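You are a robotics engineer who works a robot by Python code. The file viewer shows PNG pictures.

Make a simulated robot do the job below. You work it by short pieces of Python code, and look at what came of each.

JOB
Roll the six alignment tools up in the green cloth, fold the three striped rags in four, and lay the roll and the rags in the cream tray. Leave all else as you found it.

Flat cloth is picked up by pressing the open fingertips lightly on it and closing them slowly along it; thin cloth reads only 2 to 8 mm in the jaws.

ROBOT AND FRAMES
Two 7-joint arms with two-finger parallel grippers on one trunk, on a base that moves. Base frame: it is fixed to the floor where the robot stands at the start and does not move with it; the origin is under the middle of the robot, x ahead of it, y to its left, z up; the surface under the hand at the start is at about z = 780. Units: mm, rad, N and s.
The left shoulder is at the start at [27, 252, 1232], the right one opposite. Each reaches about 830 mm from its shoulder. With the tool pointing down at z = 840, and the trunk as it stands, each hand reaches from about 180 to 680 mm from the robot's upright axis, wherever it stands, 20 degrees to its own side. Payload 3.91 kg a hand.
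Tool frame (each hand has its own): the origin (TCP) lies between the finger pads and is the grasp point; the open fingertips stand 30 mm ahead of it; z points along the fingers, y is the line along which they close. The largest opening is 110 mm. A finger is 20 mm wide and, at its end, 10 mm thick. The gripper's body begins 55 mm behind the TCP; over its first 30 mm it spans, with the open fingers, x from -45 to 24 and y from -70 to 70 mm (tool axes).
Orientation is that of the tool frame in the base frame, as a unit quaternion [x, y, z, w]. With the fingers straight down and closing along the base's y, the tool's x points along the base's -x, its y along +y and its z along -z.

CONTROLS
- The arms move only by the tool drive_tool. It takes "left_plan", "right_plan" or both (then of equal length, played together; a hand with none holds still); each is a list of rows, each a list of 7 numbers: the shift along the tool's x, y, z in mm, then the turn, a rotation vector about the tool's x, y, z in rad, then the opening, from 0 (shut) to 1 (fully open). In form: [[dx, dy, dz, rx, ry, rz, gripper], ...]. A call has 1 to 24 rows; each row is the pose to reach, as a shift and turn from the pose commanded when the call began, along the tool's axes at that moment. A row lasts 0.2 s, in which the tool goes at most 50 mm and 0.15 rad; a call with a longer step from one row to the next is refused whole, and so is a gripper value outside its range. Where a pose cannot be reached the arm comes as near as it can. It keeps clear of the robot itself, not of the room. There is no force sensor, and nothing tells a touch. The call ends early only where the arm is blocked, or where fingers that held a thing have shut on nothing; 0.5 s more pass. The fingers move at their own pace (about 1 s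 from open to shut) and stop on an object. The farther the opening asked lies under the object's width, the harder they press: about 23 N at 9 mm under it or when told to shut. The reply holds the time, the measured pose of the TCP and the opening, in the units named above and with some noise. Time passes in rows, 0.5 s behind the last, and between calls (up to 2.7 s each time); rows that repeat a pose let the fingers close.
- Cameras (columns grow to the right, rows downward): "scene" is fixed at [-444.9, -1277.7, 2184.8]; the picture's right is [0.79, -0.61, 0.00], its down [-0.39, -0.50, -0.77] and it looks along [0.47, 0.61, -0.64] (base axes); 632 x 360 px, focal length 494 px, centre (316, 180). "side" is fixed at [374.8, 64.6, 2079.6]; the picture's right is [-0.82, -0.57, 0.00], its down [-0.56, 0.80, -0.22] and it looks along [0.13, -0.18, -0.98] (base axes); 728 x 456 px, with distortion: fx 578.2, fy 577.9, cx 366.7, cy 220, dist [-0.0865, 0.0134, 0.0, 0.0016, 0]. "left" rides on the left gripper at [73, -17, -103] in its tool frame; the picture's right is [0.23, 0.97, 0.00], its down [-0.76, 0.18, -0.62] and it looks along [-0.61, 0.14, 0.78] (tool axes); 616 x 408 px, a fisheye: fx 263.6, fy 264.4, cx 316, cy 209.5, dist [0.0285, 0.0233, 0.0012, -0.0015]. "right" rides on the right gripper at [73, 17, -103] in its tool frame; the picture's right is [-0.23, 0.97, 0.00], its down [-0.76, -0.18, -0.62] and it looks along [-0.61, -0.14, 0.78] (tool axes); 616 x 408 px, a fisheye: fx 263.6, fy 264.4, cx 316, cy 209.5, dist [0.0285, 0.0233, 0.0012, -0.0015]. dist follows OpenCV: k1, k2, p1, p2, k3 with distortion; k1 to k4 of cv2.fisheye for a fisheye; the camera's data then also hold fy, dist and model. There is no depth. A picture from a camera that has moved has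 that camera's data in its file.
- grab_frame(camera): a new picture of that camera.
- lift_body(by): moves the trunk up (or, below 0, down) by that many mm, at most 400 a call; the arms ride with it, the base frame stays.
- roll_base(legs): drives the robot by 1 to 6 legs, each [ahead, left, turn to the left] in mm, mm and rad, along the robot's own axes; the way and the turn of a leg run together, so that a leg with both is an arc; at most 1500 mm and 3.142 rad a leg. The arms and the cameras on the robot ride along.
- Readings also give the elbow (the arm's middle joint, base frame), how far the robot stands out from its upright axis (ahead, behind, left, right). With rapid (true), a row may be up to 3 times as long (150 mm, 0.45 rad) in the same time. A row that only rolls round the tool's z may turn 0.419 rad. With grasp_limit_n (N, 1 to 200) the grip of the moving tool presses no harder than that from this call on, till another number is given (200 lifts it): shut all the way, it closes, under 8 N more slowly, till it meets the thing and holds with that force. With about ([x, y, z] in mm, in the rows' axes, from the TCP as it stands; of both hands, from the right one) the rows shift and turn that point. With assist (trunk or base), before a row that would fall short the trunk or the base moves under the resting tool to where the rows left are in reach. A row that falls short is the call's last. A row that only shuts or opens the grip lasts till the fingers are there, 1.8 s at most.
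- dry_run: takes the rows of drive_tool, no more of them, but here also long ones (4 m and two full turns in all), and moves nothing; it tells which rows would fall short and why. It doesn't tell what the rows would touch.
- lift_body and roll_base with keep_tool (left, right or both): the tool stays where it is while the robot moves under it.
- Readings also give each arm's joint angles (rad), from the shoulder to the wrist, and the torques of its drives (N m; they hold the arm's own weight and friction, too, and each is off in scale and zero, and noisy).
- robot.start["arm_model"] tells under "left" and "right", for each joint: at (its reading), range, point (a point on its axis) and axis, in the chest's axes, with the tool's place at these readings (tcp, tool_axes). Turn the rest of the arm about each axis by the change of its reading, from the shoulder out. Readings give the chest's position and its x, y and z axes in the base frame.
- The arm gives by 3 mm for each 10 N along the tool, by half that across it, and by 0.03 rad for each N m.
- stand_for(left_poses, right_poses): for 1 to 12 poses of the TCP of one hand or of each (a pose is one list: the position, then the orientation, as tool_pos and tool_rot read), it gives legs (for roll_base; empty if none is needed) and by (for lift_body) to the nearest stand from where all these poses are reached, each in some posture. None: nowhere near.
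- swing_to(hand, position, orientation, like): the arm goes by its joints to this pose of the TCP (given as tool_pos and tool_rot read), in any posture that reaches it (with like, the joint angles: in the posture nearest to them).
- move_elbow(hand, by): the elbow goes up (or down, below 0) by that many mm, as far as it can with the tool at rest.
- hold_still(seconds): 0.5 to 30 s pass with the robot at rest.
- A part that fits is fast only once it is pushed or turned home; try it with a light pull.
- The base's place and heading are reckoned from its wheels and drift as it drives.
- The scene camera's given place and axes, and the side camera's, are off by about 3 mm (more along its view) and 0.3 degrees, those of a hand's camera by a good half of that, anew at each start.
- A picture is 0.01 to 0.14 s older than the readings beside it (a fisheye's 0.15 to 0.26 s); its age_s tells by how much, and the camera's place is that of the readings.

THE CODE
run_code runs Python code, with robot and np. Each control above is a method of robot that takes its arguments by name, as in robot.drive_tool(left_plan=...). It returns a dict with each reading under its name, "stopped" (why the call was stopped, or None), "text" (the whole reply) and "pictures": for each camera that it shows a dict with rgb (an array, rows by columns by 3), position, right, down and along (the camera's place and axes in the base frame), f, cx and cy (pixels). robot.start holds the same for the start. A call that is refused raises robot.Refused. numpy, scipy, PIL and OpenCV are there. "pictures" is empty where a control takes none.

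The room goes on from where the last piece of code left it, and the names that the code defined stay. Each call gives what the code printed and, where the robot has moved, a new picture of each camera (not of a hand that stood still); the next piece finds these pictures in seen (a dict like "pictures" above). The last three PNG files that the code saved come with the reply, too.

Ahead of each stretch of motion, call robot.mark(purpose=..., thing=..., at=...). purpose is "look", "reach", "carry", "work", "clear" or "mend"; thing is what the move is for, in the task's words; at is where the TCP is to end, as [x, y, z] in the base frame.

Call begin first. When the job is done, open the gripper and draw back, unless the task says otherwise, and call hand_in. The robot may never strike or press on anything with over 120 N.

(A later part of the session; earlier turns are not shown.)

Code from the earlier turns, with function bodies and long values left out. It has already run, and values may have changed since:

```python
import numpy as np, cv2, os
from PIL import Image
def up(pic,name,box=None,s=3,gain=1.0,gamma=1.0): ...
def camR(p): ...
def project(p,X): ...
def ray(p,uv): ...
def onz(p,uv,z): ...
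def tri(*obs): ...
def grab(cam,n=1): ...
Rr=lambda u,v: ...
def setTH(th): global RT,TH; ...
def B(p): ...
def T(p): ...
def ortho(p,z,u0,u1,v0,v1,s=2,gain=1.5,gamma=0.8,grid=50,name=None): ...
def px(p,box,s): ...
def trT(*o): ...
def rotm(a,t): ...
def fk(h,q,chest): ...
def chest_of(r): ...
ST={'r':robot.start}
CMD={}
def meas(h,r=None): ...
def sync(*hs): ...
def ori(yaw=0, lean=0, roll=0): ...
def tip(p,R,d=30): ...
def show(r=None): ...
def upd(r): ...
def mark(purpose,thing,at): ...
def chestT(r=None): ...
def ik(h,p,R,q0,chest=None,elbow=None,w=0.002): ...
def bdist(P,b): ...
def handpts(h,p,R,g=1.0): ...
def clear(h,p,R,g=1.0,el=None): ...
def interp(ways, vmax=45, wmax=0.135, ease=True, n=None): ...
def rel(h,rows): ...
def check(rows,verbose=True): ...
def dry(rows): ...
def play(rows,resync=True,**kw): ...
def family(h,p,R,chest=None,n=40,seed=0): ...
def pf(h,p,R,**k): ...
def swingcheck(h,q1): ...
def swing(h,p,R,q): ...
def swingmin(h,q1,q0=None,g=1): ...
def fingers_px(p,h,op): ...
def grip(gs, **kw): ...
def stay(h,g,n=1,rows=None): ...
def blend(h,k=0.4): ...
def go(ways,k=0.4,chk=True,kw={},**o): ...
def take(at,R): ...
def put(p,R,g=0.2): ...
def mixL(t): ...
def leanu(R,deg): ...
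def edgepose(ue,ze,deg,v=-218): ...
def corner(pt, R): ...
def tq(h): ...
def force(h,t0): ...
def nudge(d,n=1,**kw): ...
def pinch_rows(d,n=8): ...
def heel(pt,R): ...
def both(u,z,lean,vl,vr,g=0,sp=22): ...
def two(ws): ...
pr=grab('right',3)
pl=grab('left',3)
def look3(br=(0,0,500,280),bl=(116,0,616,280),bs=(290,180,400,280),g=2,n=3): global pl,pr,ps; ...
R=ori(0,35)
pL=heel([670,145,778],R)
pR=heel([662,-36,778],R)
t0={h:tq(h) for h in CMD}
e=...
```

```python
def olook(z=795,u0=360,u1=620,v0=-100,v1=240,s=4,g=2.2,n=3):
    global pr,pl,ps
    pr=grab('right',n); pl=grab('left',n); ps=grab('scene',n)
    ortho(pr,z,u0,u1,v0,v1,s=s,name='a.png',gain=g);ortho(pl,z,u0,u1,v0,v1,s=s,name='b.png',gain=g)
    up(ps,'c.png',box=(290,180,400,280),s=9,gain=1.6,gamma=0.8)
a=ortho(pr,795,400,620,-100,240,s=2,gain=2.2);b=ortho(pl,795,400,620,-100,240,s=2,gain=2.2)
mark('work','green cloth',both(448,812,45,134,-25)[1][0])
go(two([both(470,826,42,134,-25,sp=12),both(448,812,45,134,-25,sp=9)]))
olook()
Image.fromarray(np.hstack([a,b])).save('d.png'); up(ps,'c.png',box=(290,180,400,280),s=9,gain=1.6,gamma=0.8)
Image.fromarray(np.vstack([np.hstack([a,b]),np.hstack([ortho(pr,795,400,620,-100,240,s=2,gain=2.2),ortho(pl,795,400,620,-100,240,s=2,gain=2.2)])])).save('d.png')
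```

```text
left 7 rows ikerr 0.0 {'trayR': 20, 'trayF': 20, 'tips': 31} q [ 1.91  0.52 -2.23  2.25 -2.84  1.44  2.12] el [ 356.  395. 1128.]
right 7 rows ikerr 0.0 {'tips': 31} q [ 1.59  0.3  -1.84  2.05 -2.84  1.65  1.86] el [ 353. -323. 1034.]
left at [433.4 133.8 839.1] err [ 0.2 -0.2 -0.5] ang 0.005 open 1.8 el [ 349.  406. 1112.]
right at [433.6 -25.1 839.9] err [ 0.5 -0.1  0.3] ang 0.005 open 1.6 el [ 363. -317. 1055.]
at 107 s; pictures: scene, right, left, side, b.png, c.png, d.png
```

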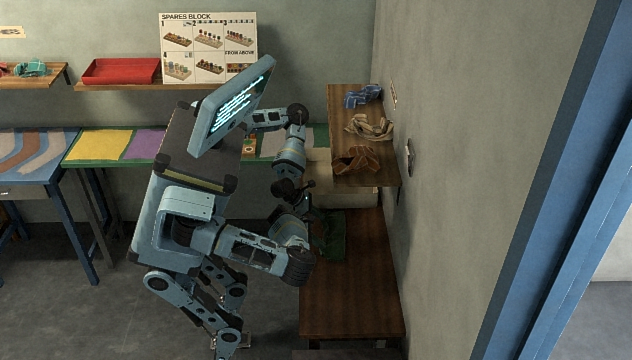

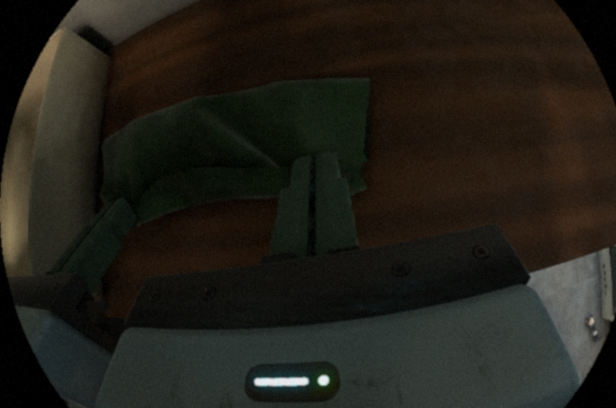

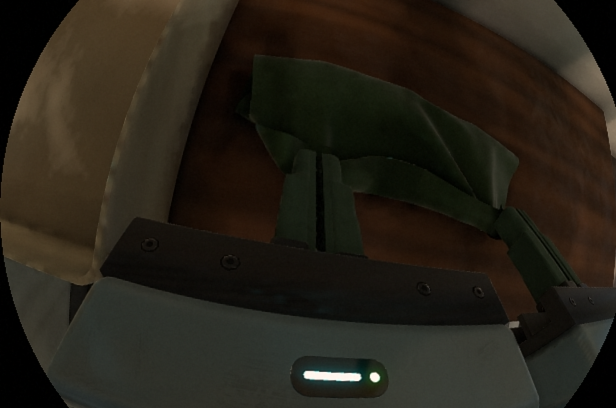

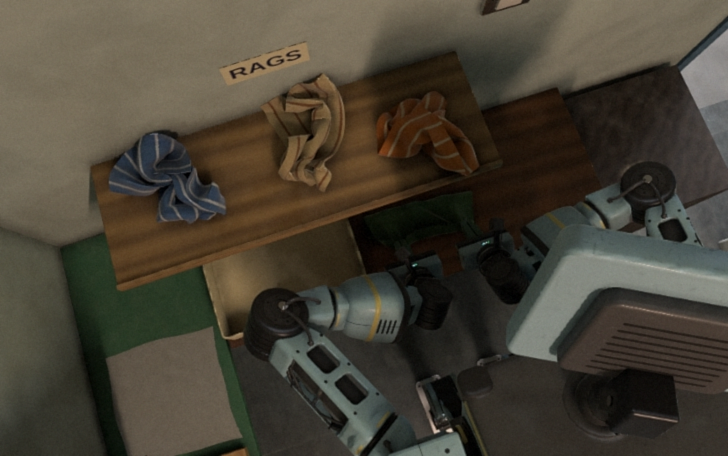

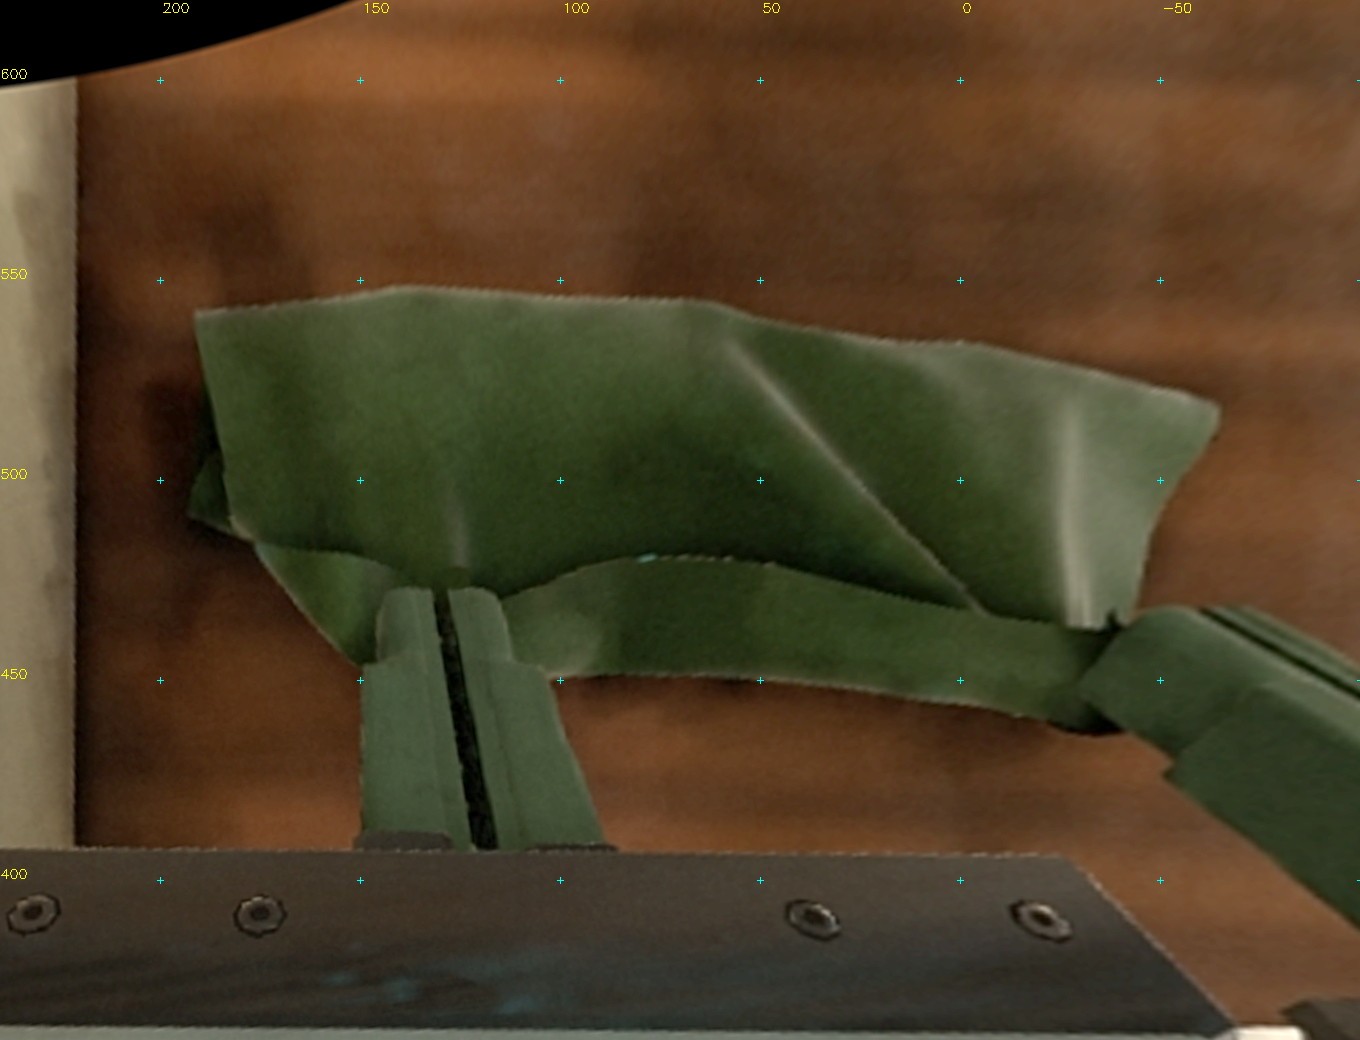

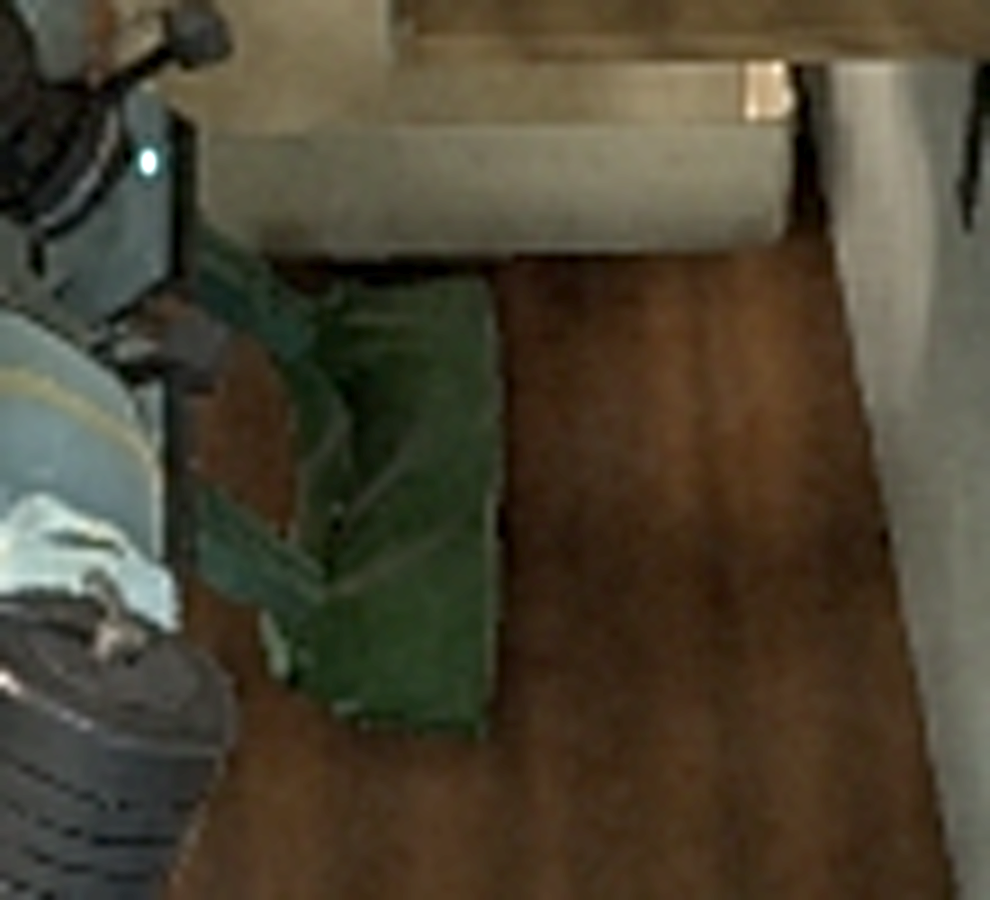

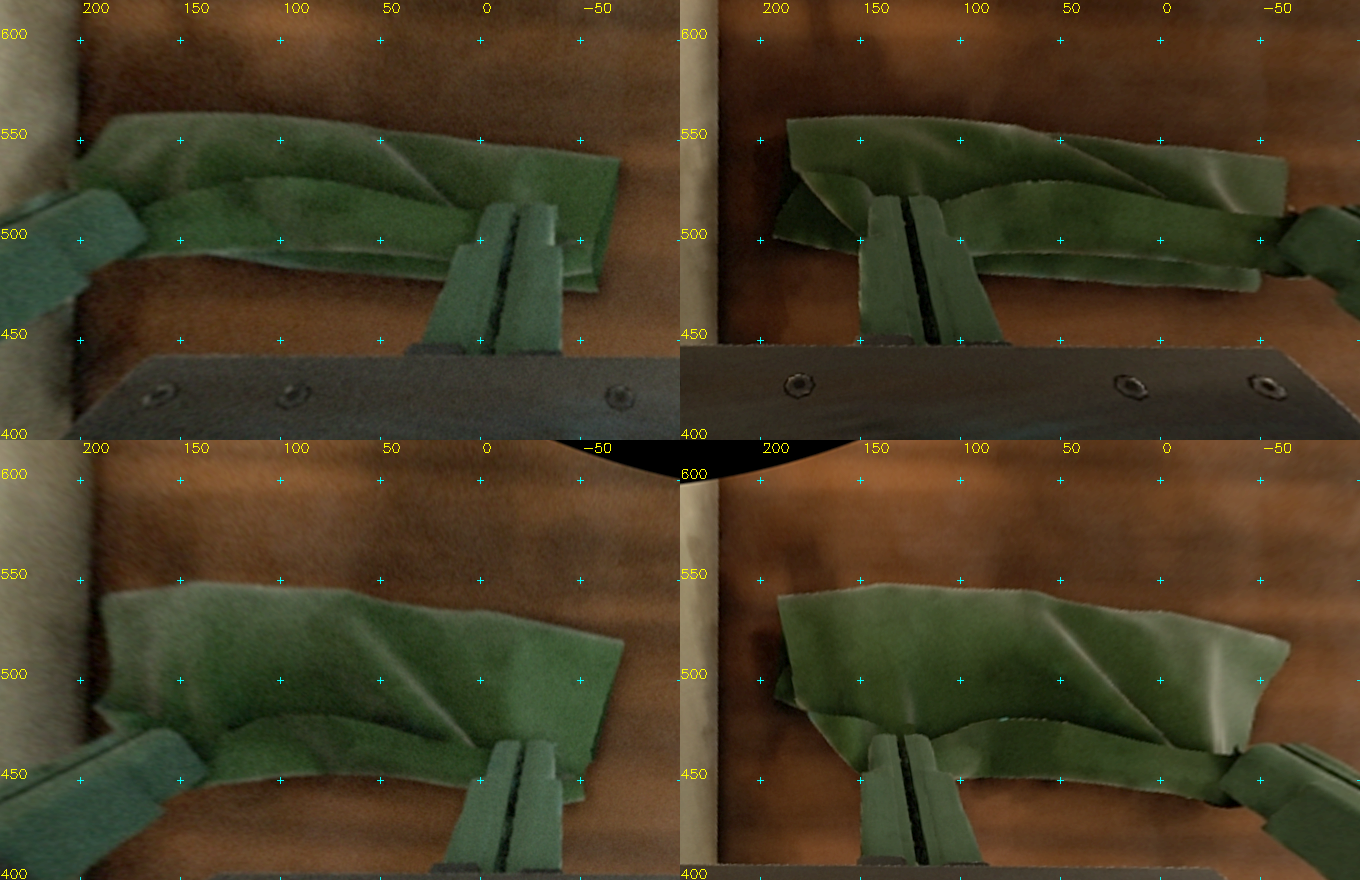

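```python
mark('work','green cloth',both(449,788,45,134,-25)[1][0])
go(two([both(449,788,45,134,-25,sp=9)]))
mark('clear','green cloth',both(400,815,38,140,-31)[1][0])
rows=interp(two([both(448,788,45,139,-30,g=0.3,sp=4),both(425,795,43,139,-30,g=0.3,sp=10),both(400,825,35,140,-31,g=0.3,sp=25)]))
rows={h:v[:2]+[v[2]]*2+v[2:] for h,v in rows.items()}
check(rows); play(rows,resync=False); blend('left');blend('right')
olook()
```

```text
left 4 rows ikerr 0.0 {'shelf': 48, 'table': 43, 'trayR': 20, 'trayF': 21, 'tips': 7} q [ 2.01  0.38 -2.41  2.19 -2.84  1.37  2.32] el [ 374.  357. 1151.]
right 4 rows ikerr 0.0 {'table': 43, 'tips': 7} q [ 1.63  0.26 -1.95  1.99 -2.84  1.59  1.95] el [ 359. -314. 1042.]
left at [434.8 133.7 815.4] err [ 0.6 -0.3 -0.2] ang 0.008 open 1.8 el [ 368.  370. 1135.]
right at [434.2 -25.1 814.9] err [ 0.  -0.1 -0.7] ang 0.004 open 1.6 el [ 365. -306. 1056.]
left 9 rows ikerr 0.0 {'shelf': 47, 'table': 42, 'trayR': 15, 'trayF': 15, 'tips': 7} q [ 2.17  0.41 -2.41  2.38 -2.6   1.3   2.31] el [ 370.  364. 1204.]
right 9 rows ikerr 0.0 {'table': 42, 'tips': 7} q [ 1.72  0.29 -1.89  2.17 -2.56  1.65  1.98] el [ 368. -320. 1074.]
left at [389.5 139.6 854.7] err [-0.7 -0.4 -0. ] ang 0.003 open 32.8 el [ 360.  393. 1169.]
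right at [390.1 -31.2 854.5] err [-0.1 -0.2 -0.2] ang 0.004 open 32.7 el [ 367. -323. 1071.]
at 110 s; pictures: scene, right, left, side, a.png, b.png, c.png
```

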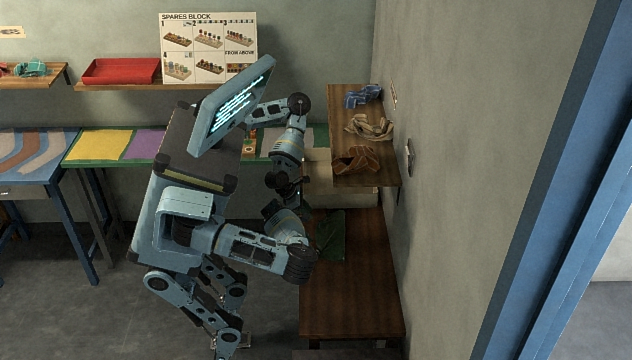

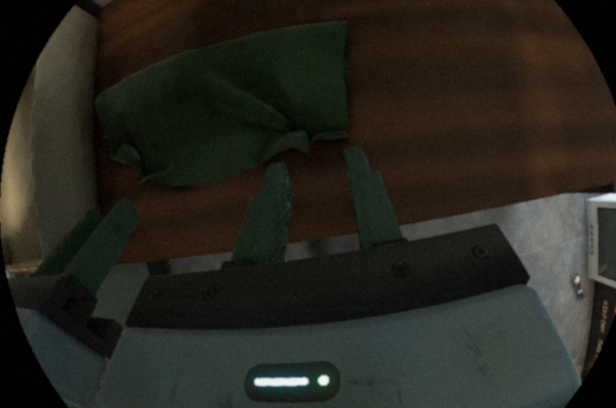

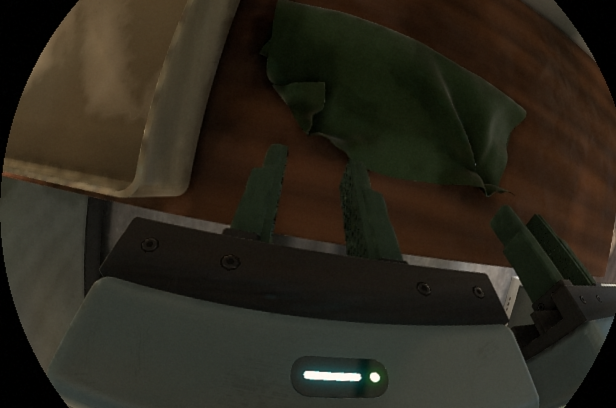

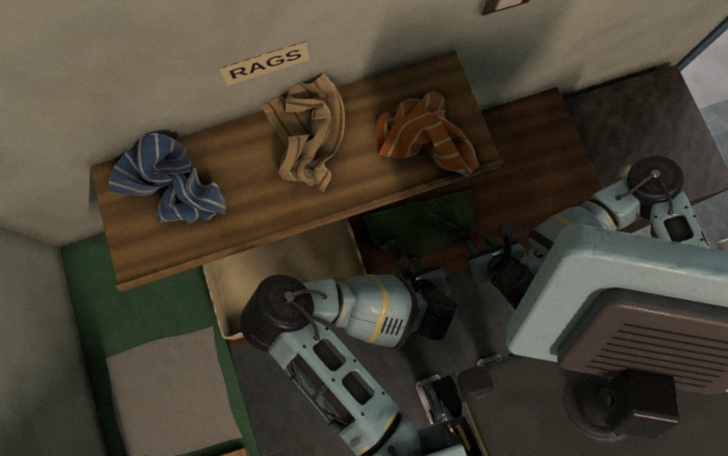

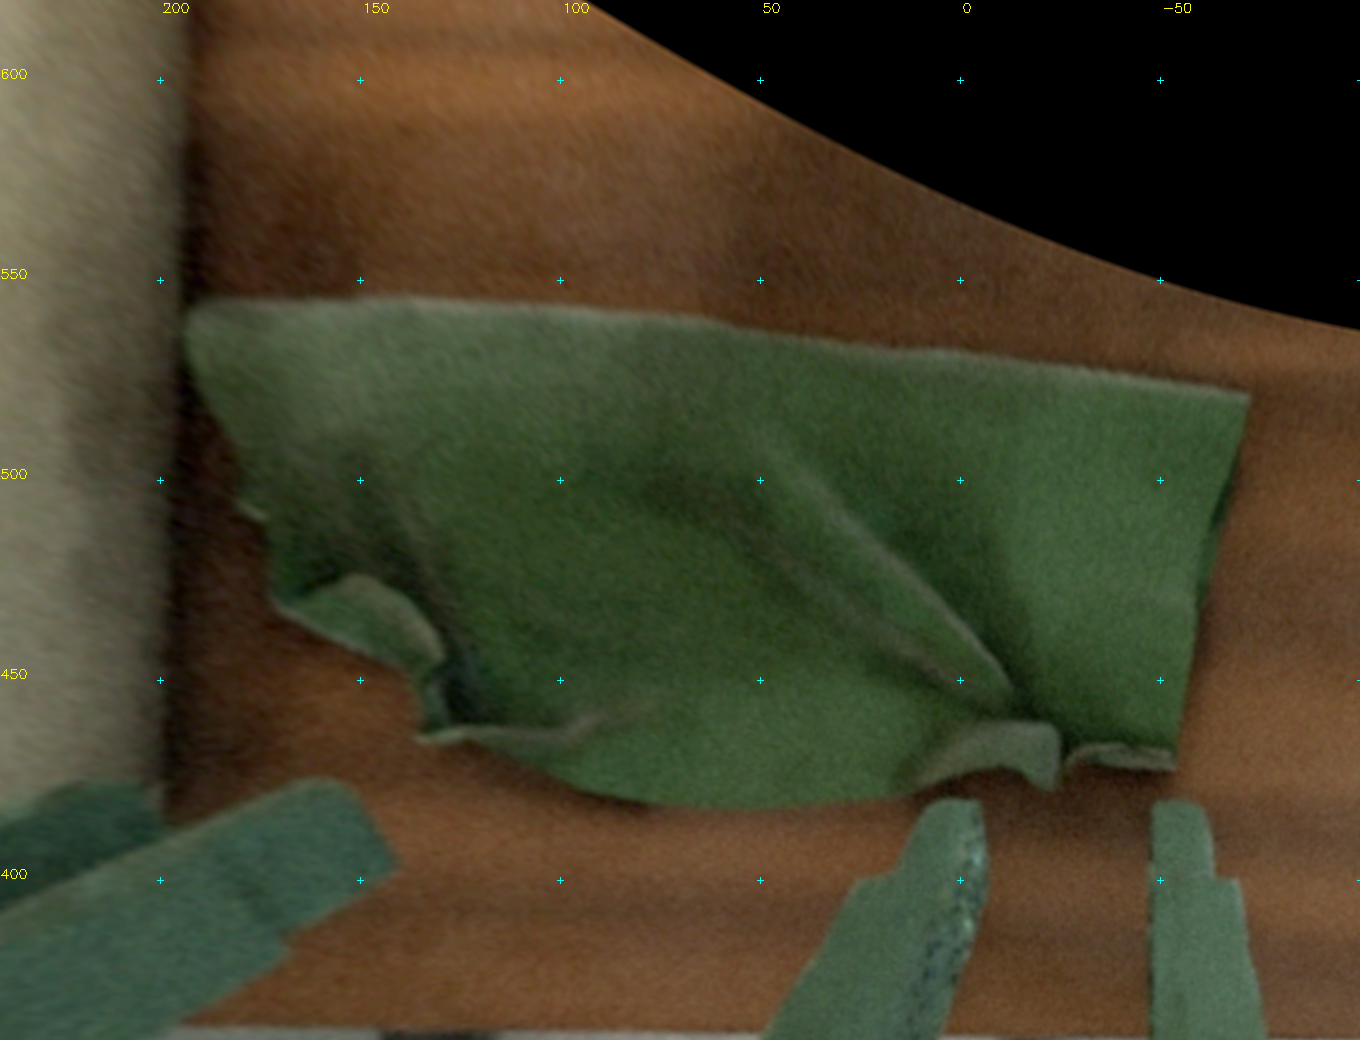

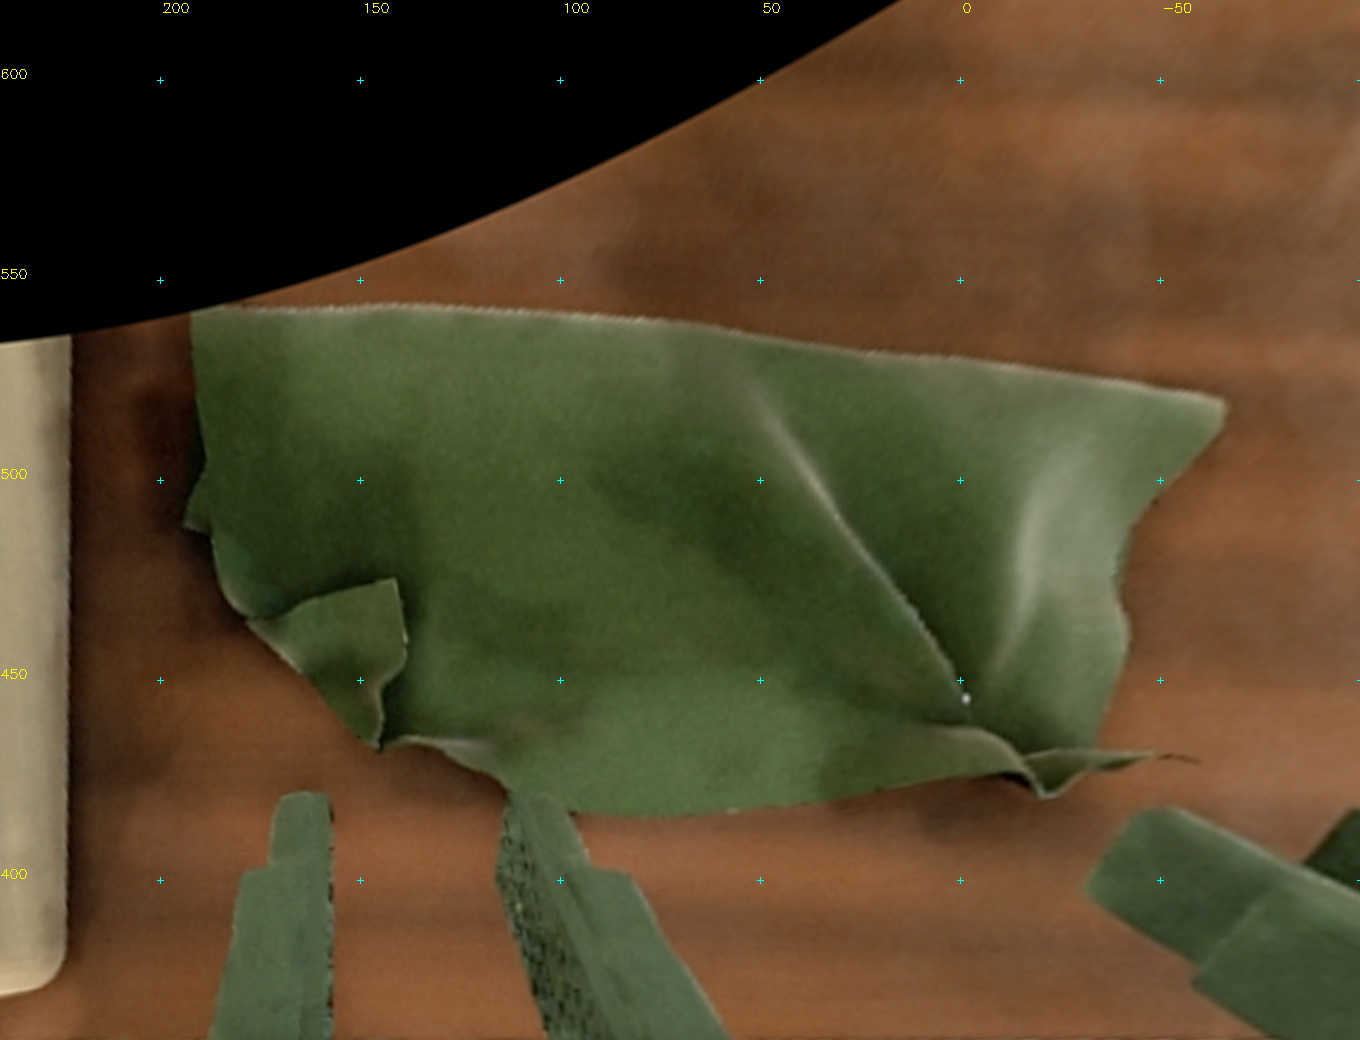

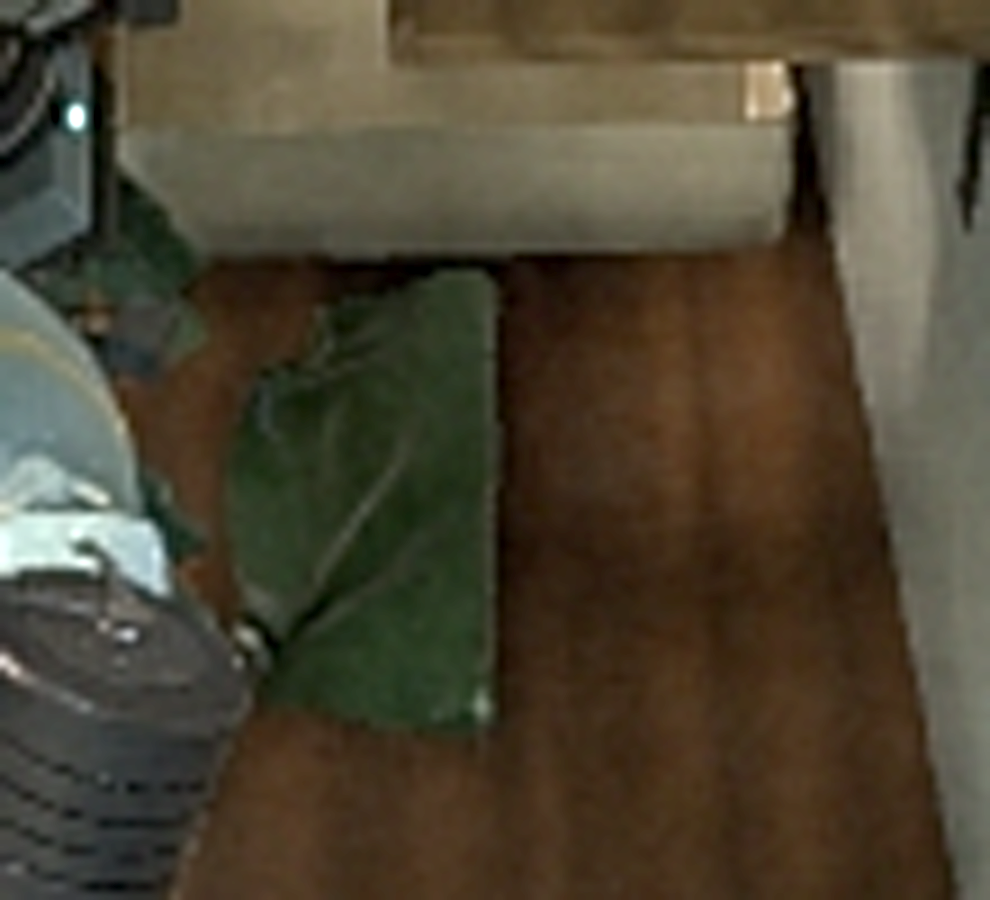

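```python
Rw=ori(-87)
pw=np.array([510,103,816.])
mark('reach','green cloth roll',pw)
rows=interp({'left':[([450,125,862],ori(-50,14),0.6),([508,104,858],Rw,0.72,30),([510,103,846],Rw,0.72,15)],
             'right':[([385,-100,865],ori(22,35),0.3),([385,-110,865],ori(25,35),0.3),([385,-110,865],ori(25,35),0.3)]})
check(rows); r=dry(rows)
```

```text
left 15 rows ikerr 0.0 {'shelf': -27, 'trayR': 31, 'trayF': 31, 'tips': 36} q [ 2.21  0.26 -2.31  1.57 -1.3   0.9  -0.38] el [ 381.  315. 1220.]
right 15 rows ikerr 0.0 {'tips': 45} q [ 1.87  0.69 -2.05  2.4  -2.69  1.21  1.57] el [ 324. -445. 1123.]
every row is in reach
at 110 s; pictures: scene, side
```

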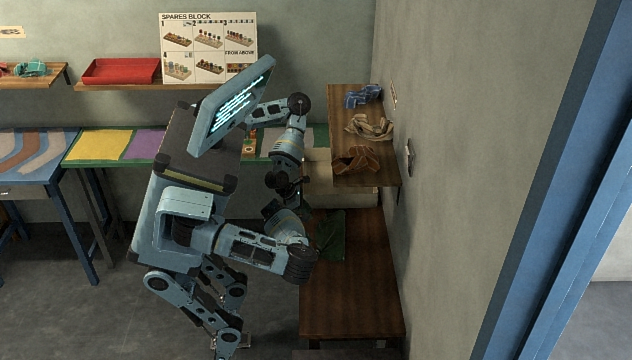

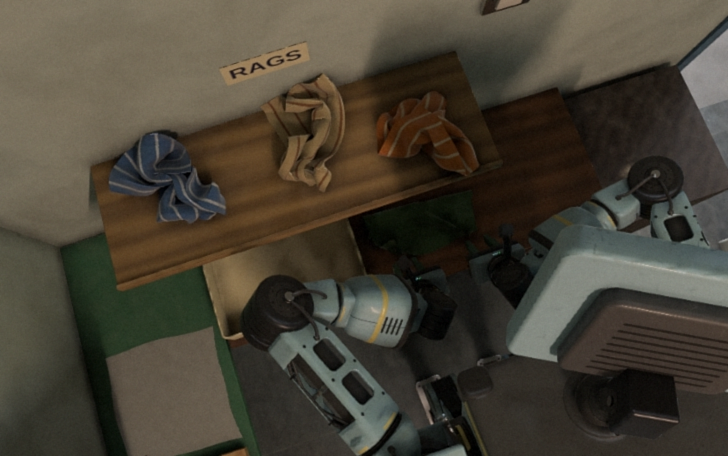

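```python
go({'left':[([440,125,860],ori(-60,10),0.65)],'right':[([390,-105,862],ori(22,28),0.3)]})
z=T(ST['r']['left_elbow'])[2]
upd(robot.move_elbow(hand='left',by=float(1010-z))); show()
go({'left':[([508,104,856],Rw,0.72,30),([510,103,846],Rw,0.72,15)]})
olook(z=800)
```

```text
left 10 rows ikerr 0.0 {'shelf': 32, 'trayR': 32, 'trayF': 32, 'tips': 44} q [ 2.39  0.38 -2.48  2.   -1.57  0.59  0.43] el [ 357.  357. 1270.]
right 10 rows ikerr 0.0 {'tips': 45} q [ 1.87  0.65 -1.97  2.33 -2.48  1.24  1.52] el [ 333. -432. 1122.]
left at [439.9 124.4 860.4] err [-0.1 -0.6  0.4] ang 0.009 open 69.8 el [ 349.  408. 1206.]
right at [ 390.1 -105.4  861.8] err [ 0.1 -0.4 -0.2] ang 0.003 open 32.7 el [ 332. -432. 1123.]
left tcp [439.5 125.2 860.6] z [ 0.09 -0.15 -0.98] x [ 0.49 -0.85  0.18] open 69.8 elbow [ 293.  433. 1015.] q [ 1.38  0.66 -1.22  2.   -2.05  1.54  0.18]
right tcp [ 390.3 -105.   862.1] z [ 0.44  0.18 -0.88] x [0.82 0.33 0.47] open 32.7 elbow [ 334. -431. 1123.] q [ 1.87  0.65 -1.98  2.33 -2.48  1.24  1.53]
t 114.7 stopped None chest [  38.    0. 1175.]
left 7 rows ikerr 0.0 {'shelf': 11, 'trayR': 56, 'tips': 36} q [ 1.53  0.43 -1.33  1.57 -1.98  1.61 -0.43] el [ 344.  363. 1036.]
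left at [509.8 102.9 846.5] err [-0.2 -0.1  0.5] ang 0.005 open 77.8 el [ 345.  363. 1037.]
at 117 s; pictures: scene, right, left, side, a.png, b.png, c.png
```

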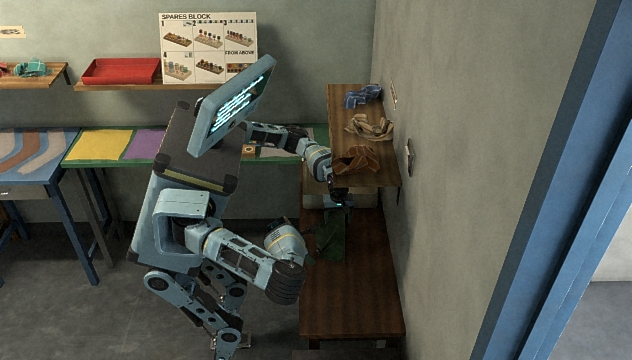

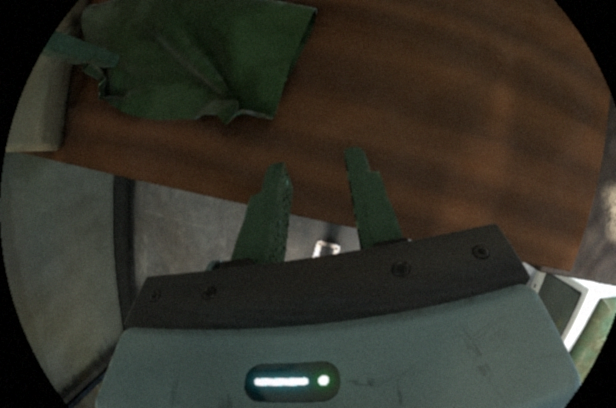

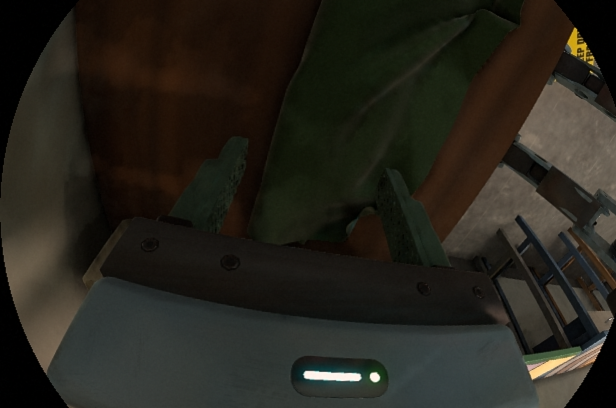

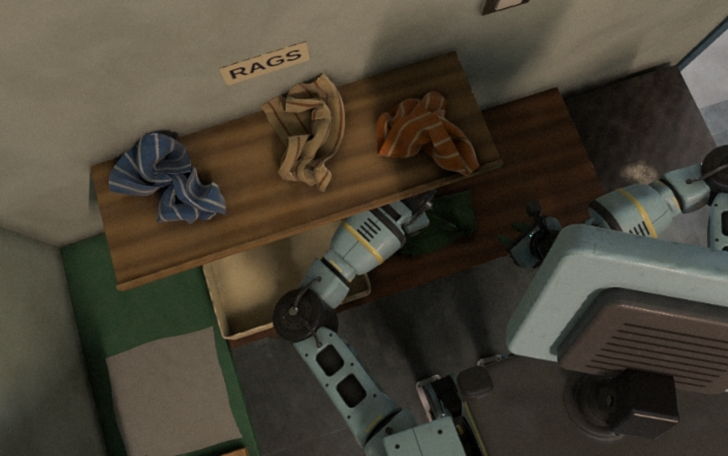

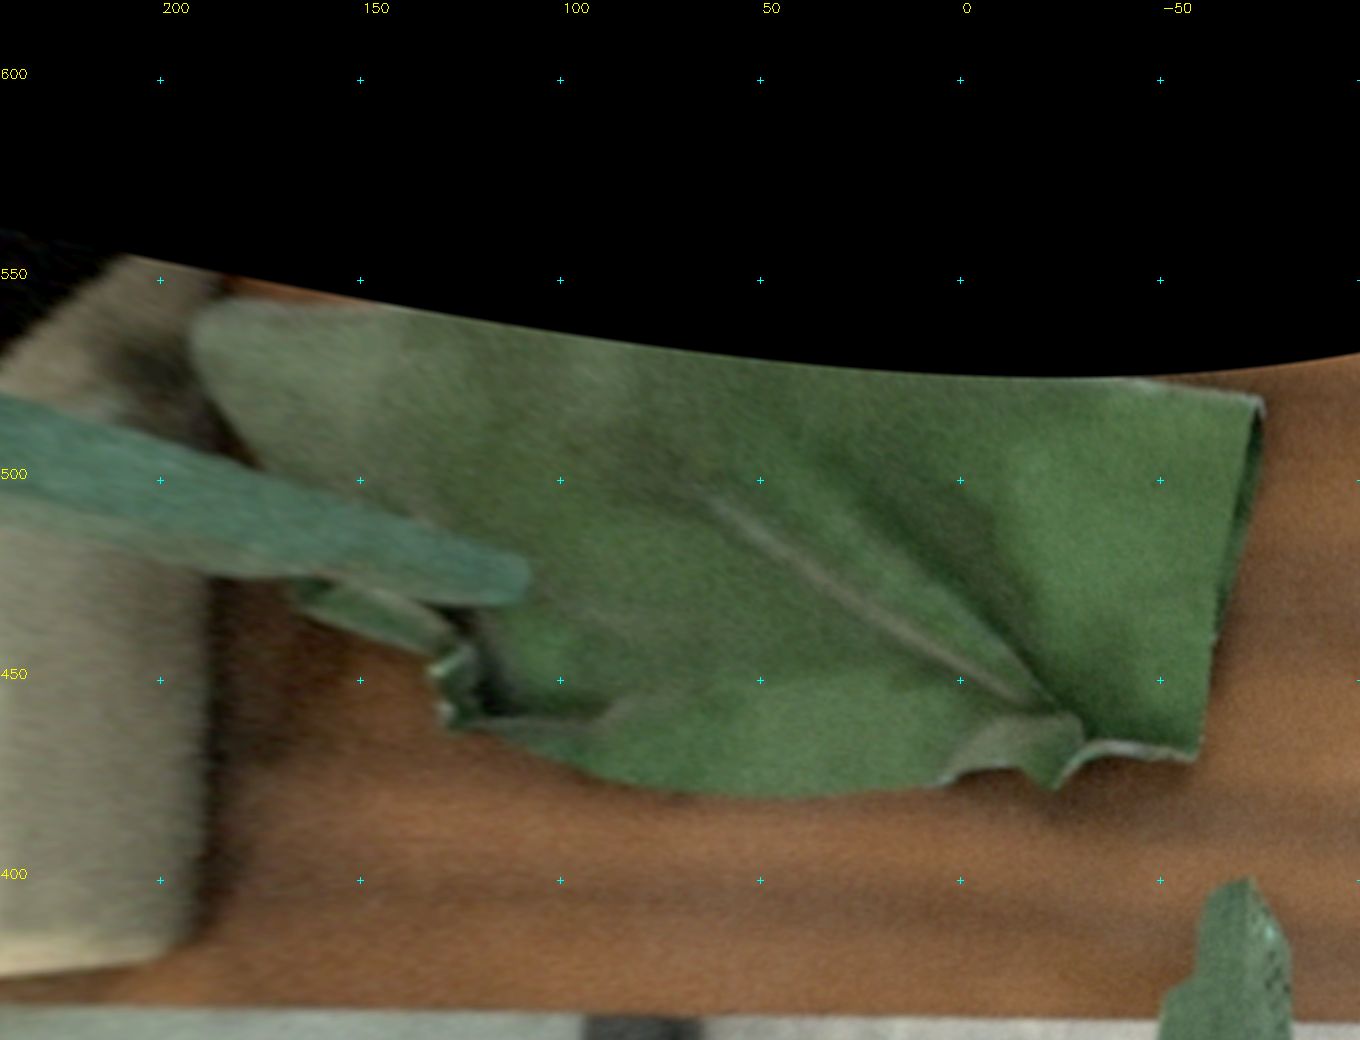

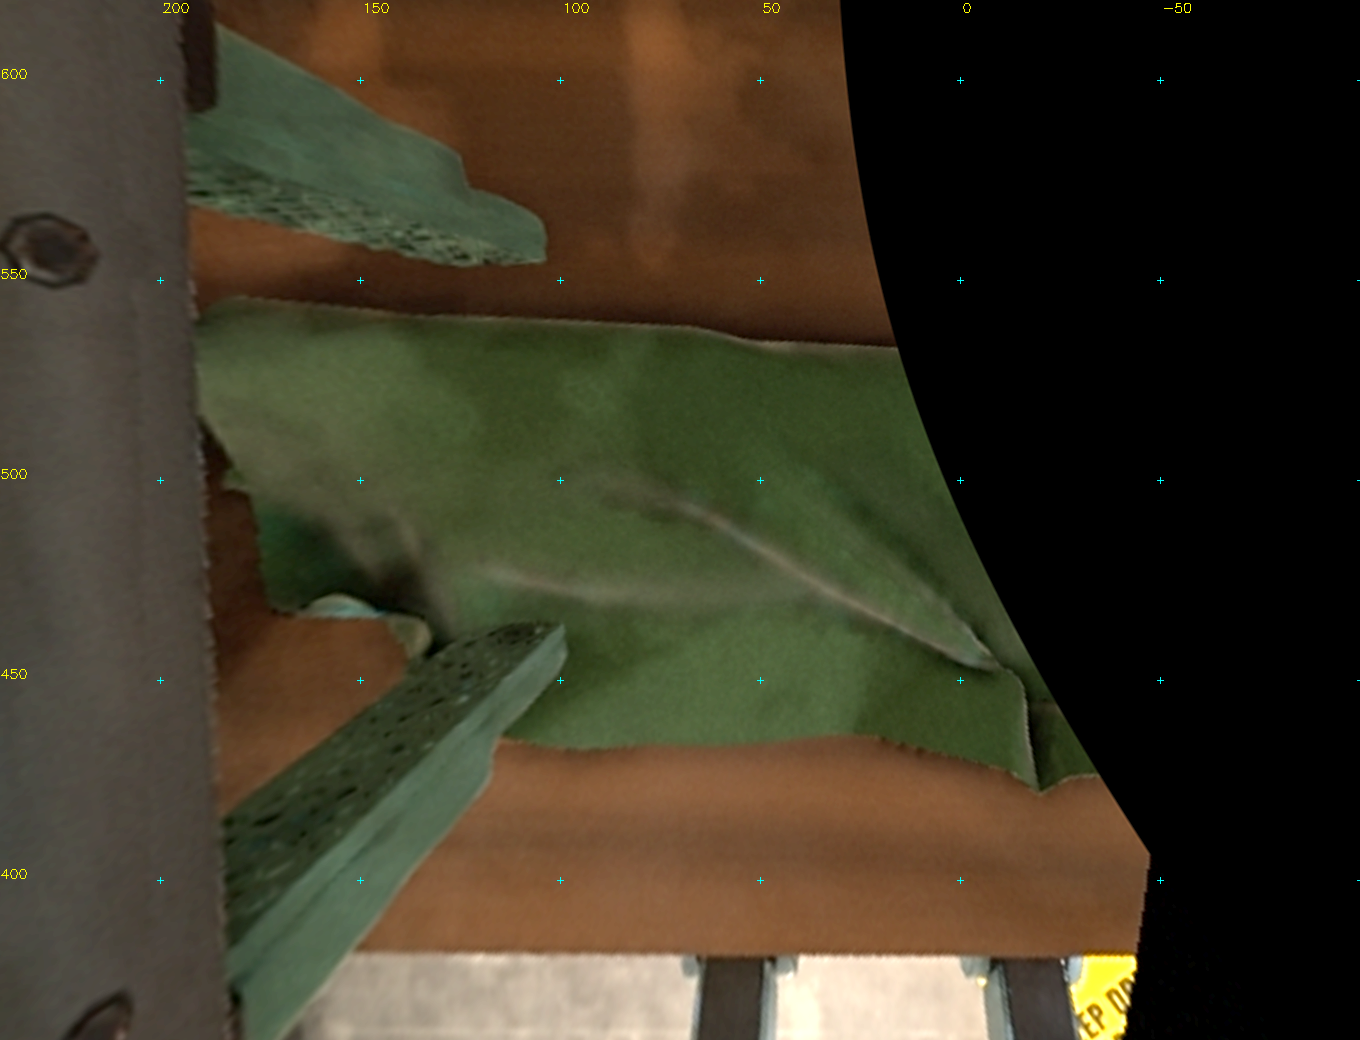

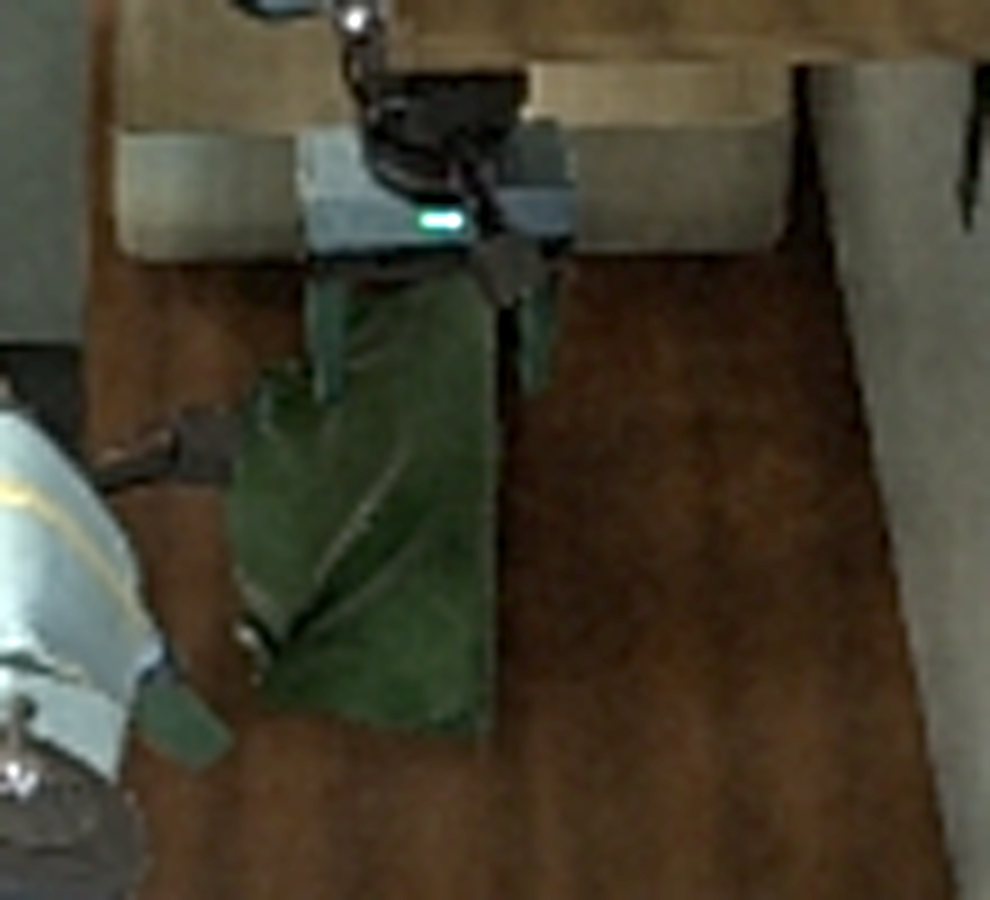

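```python
mark('reach','green cloth roll',[505,103,812])
go({'left':[([505,103,840],Rw,0.82,15),([505,103,812],Rw,0.82,10)]})
p,R=CMD['left']
play({'left':[(p,R,g) for g in np.linspace(0.82,0.25,11)[1:]]+[(p,R,0.25)]*2},resync=False,grasp_limit_n=12)
look3(br=(0,0,400,200),bl=(116,0,516,280),n=3)
```

```text
left 5 rows ikerr 0.0 {'shelf': 29, 'tips': 2} q [ 1.49  0.43 -1.36  1.55 -2.02  1.55 -0.44] el [ 337.  361. 1022.]
left at [504.9 103.2 812. ] err [-0.1  0.2 -0. ] ang 0.005 open 89.8 el [ 337.  361. 1022.]
left at [504.7 103.1 811.6] err [-0.3  0.1 -0.4] ang 0.003 open 41.2 el [ 337.  361. 1022.]
at 129 s; pictures: scene, left, side, a.png, b.png, c.png
```

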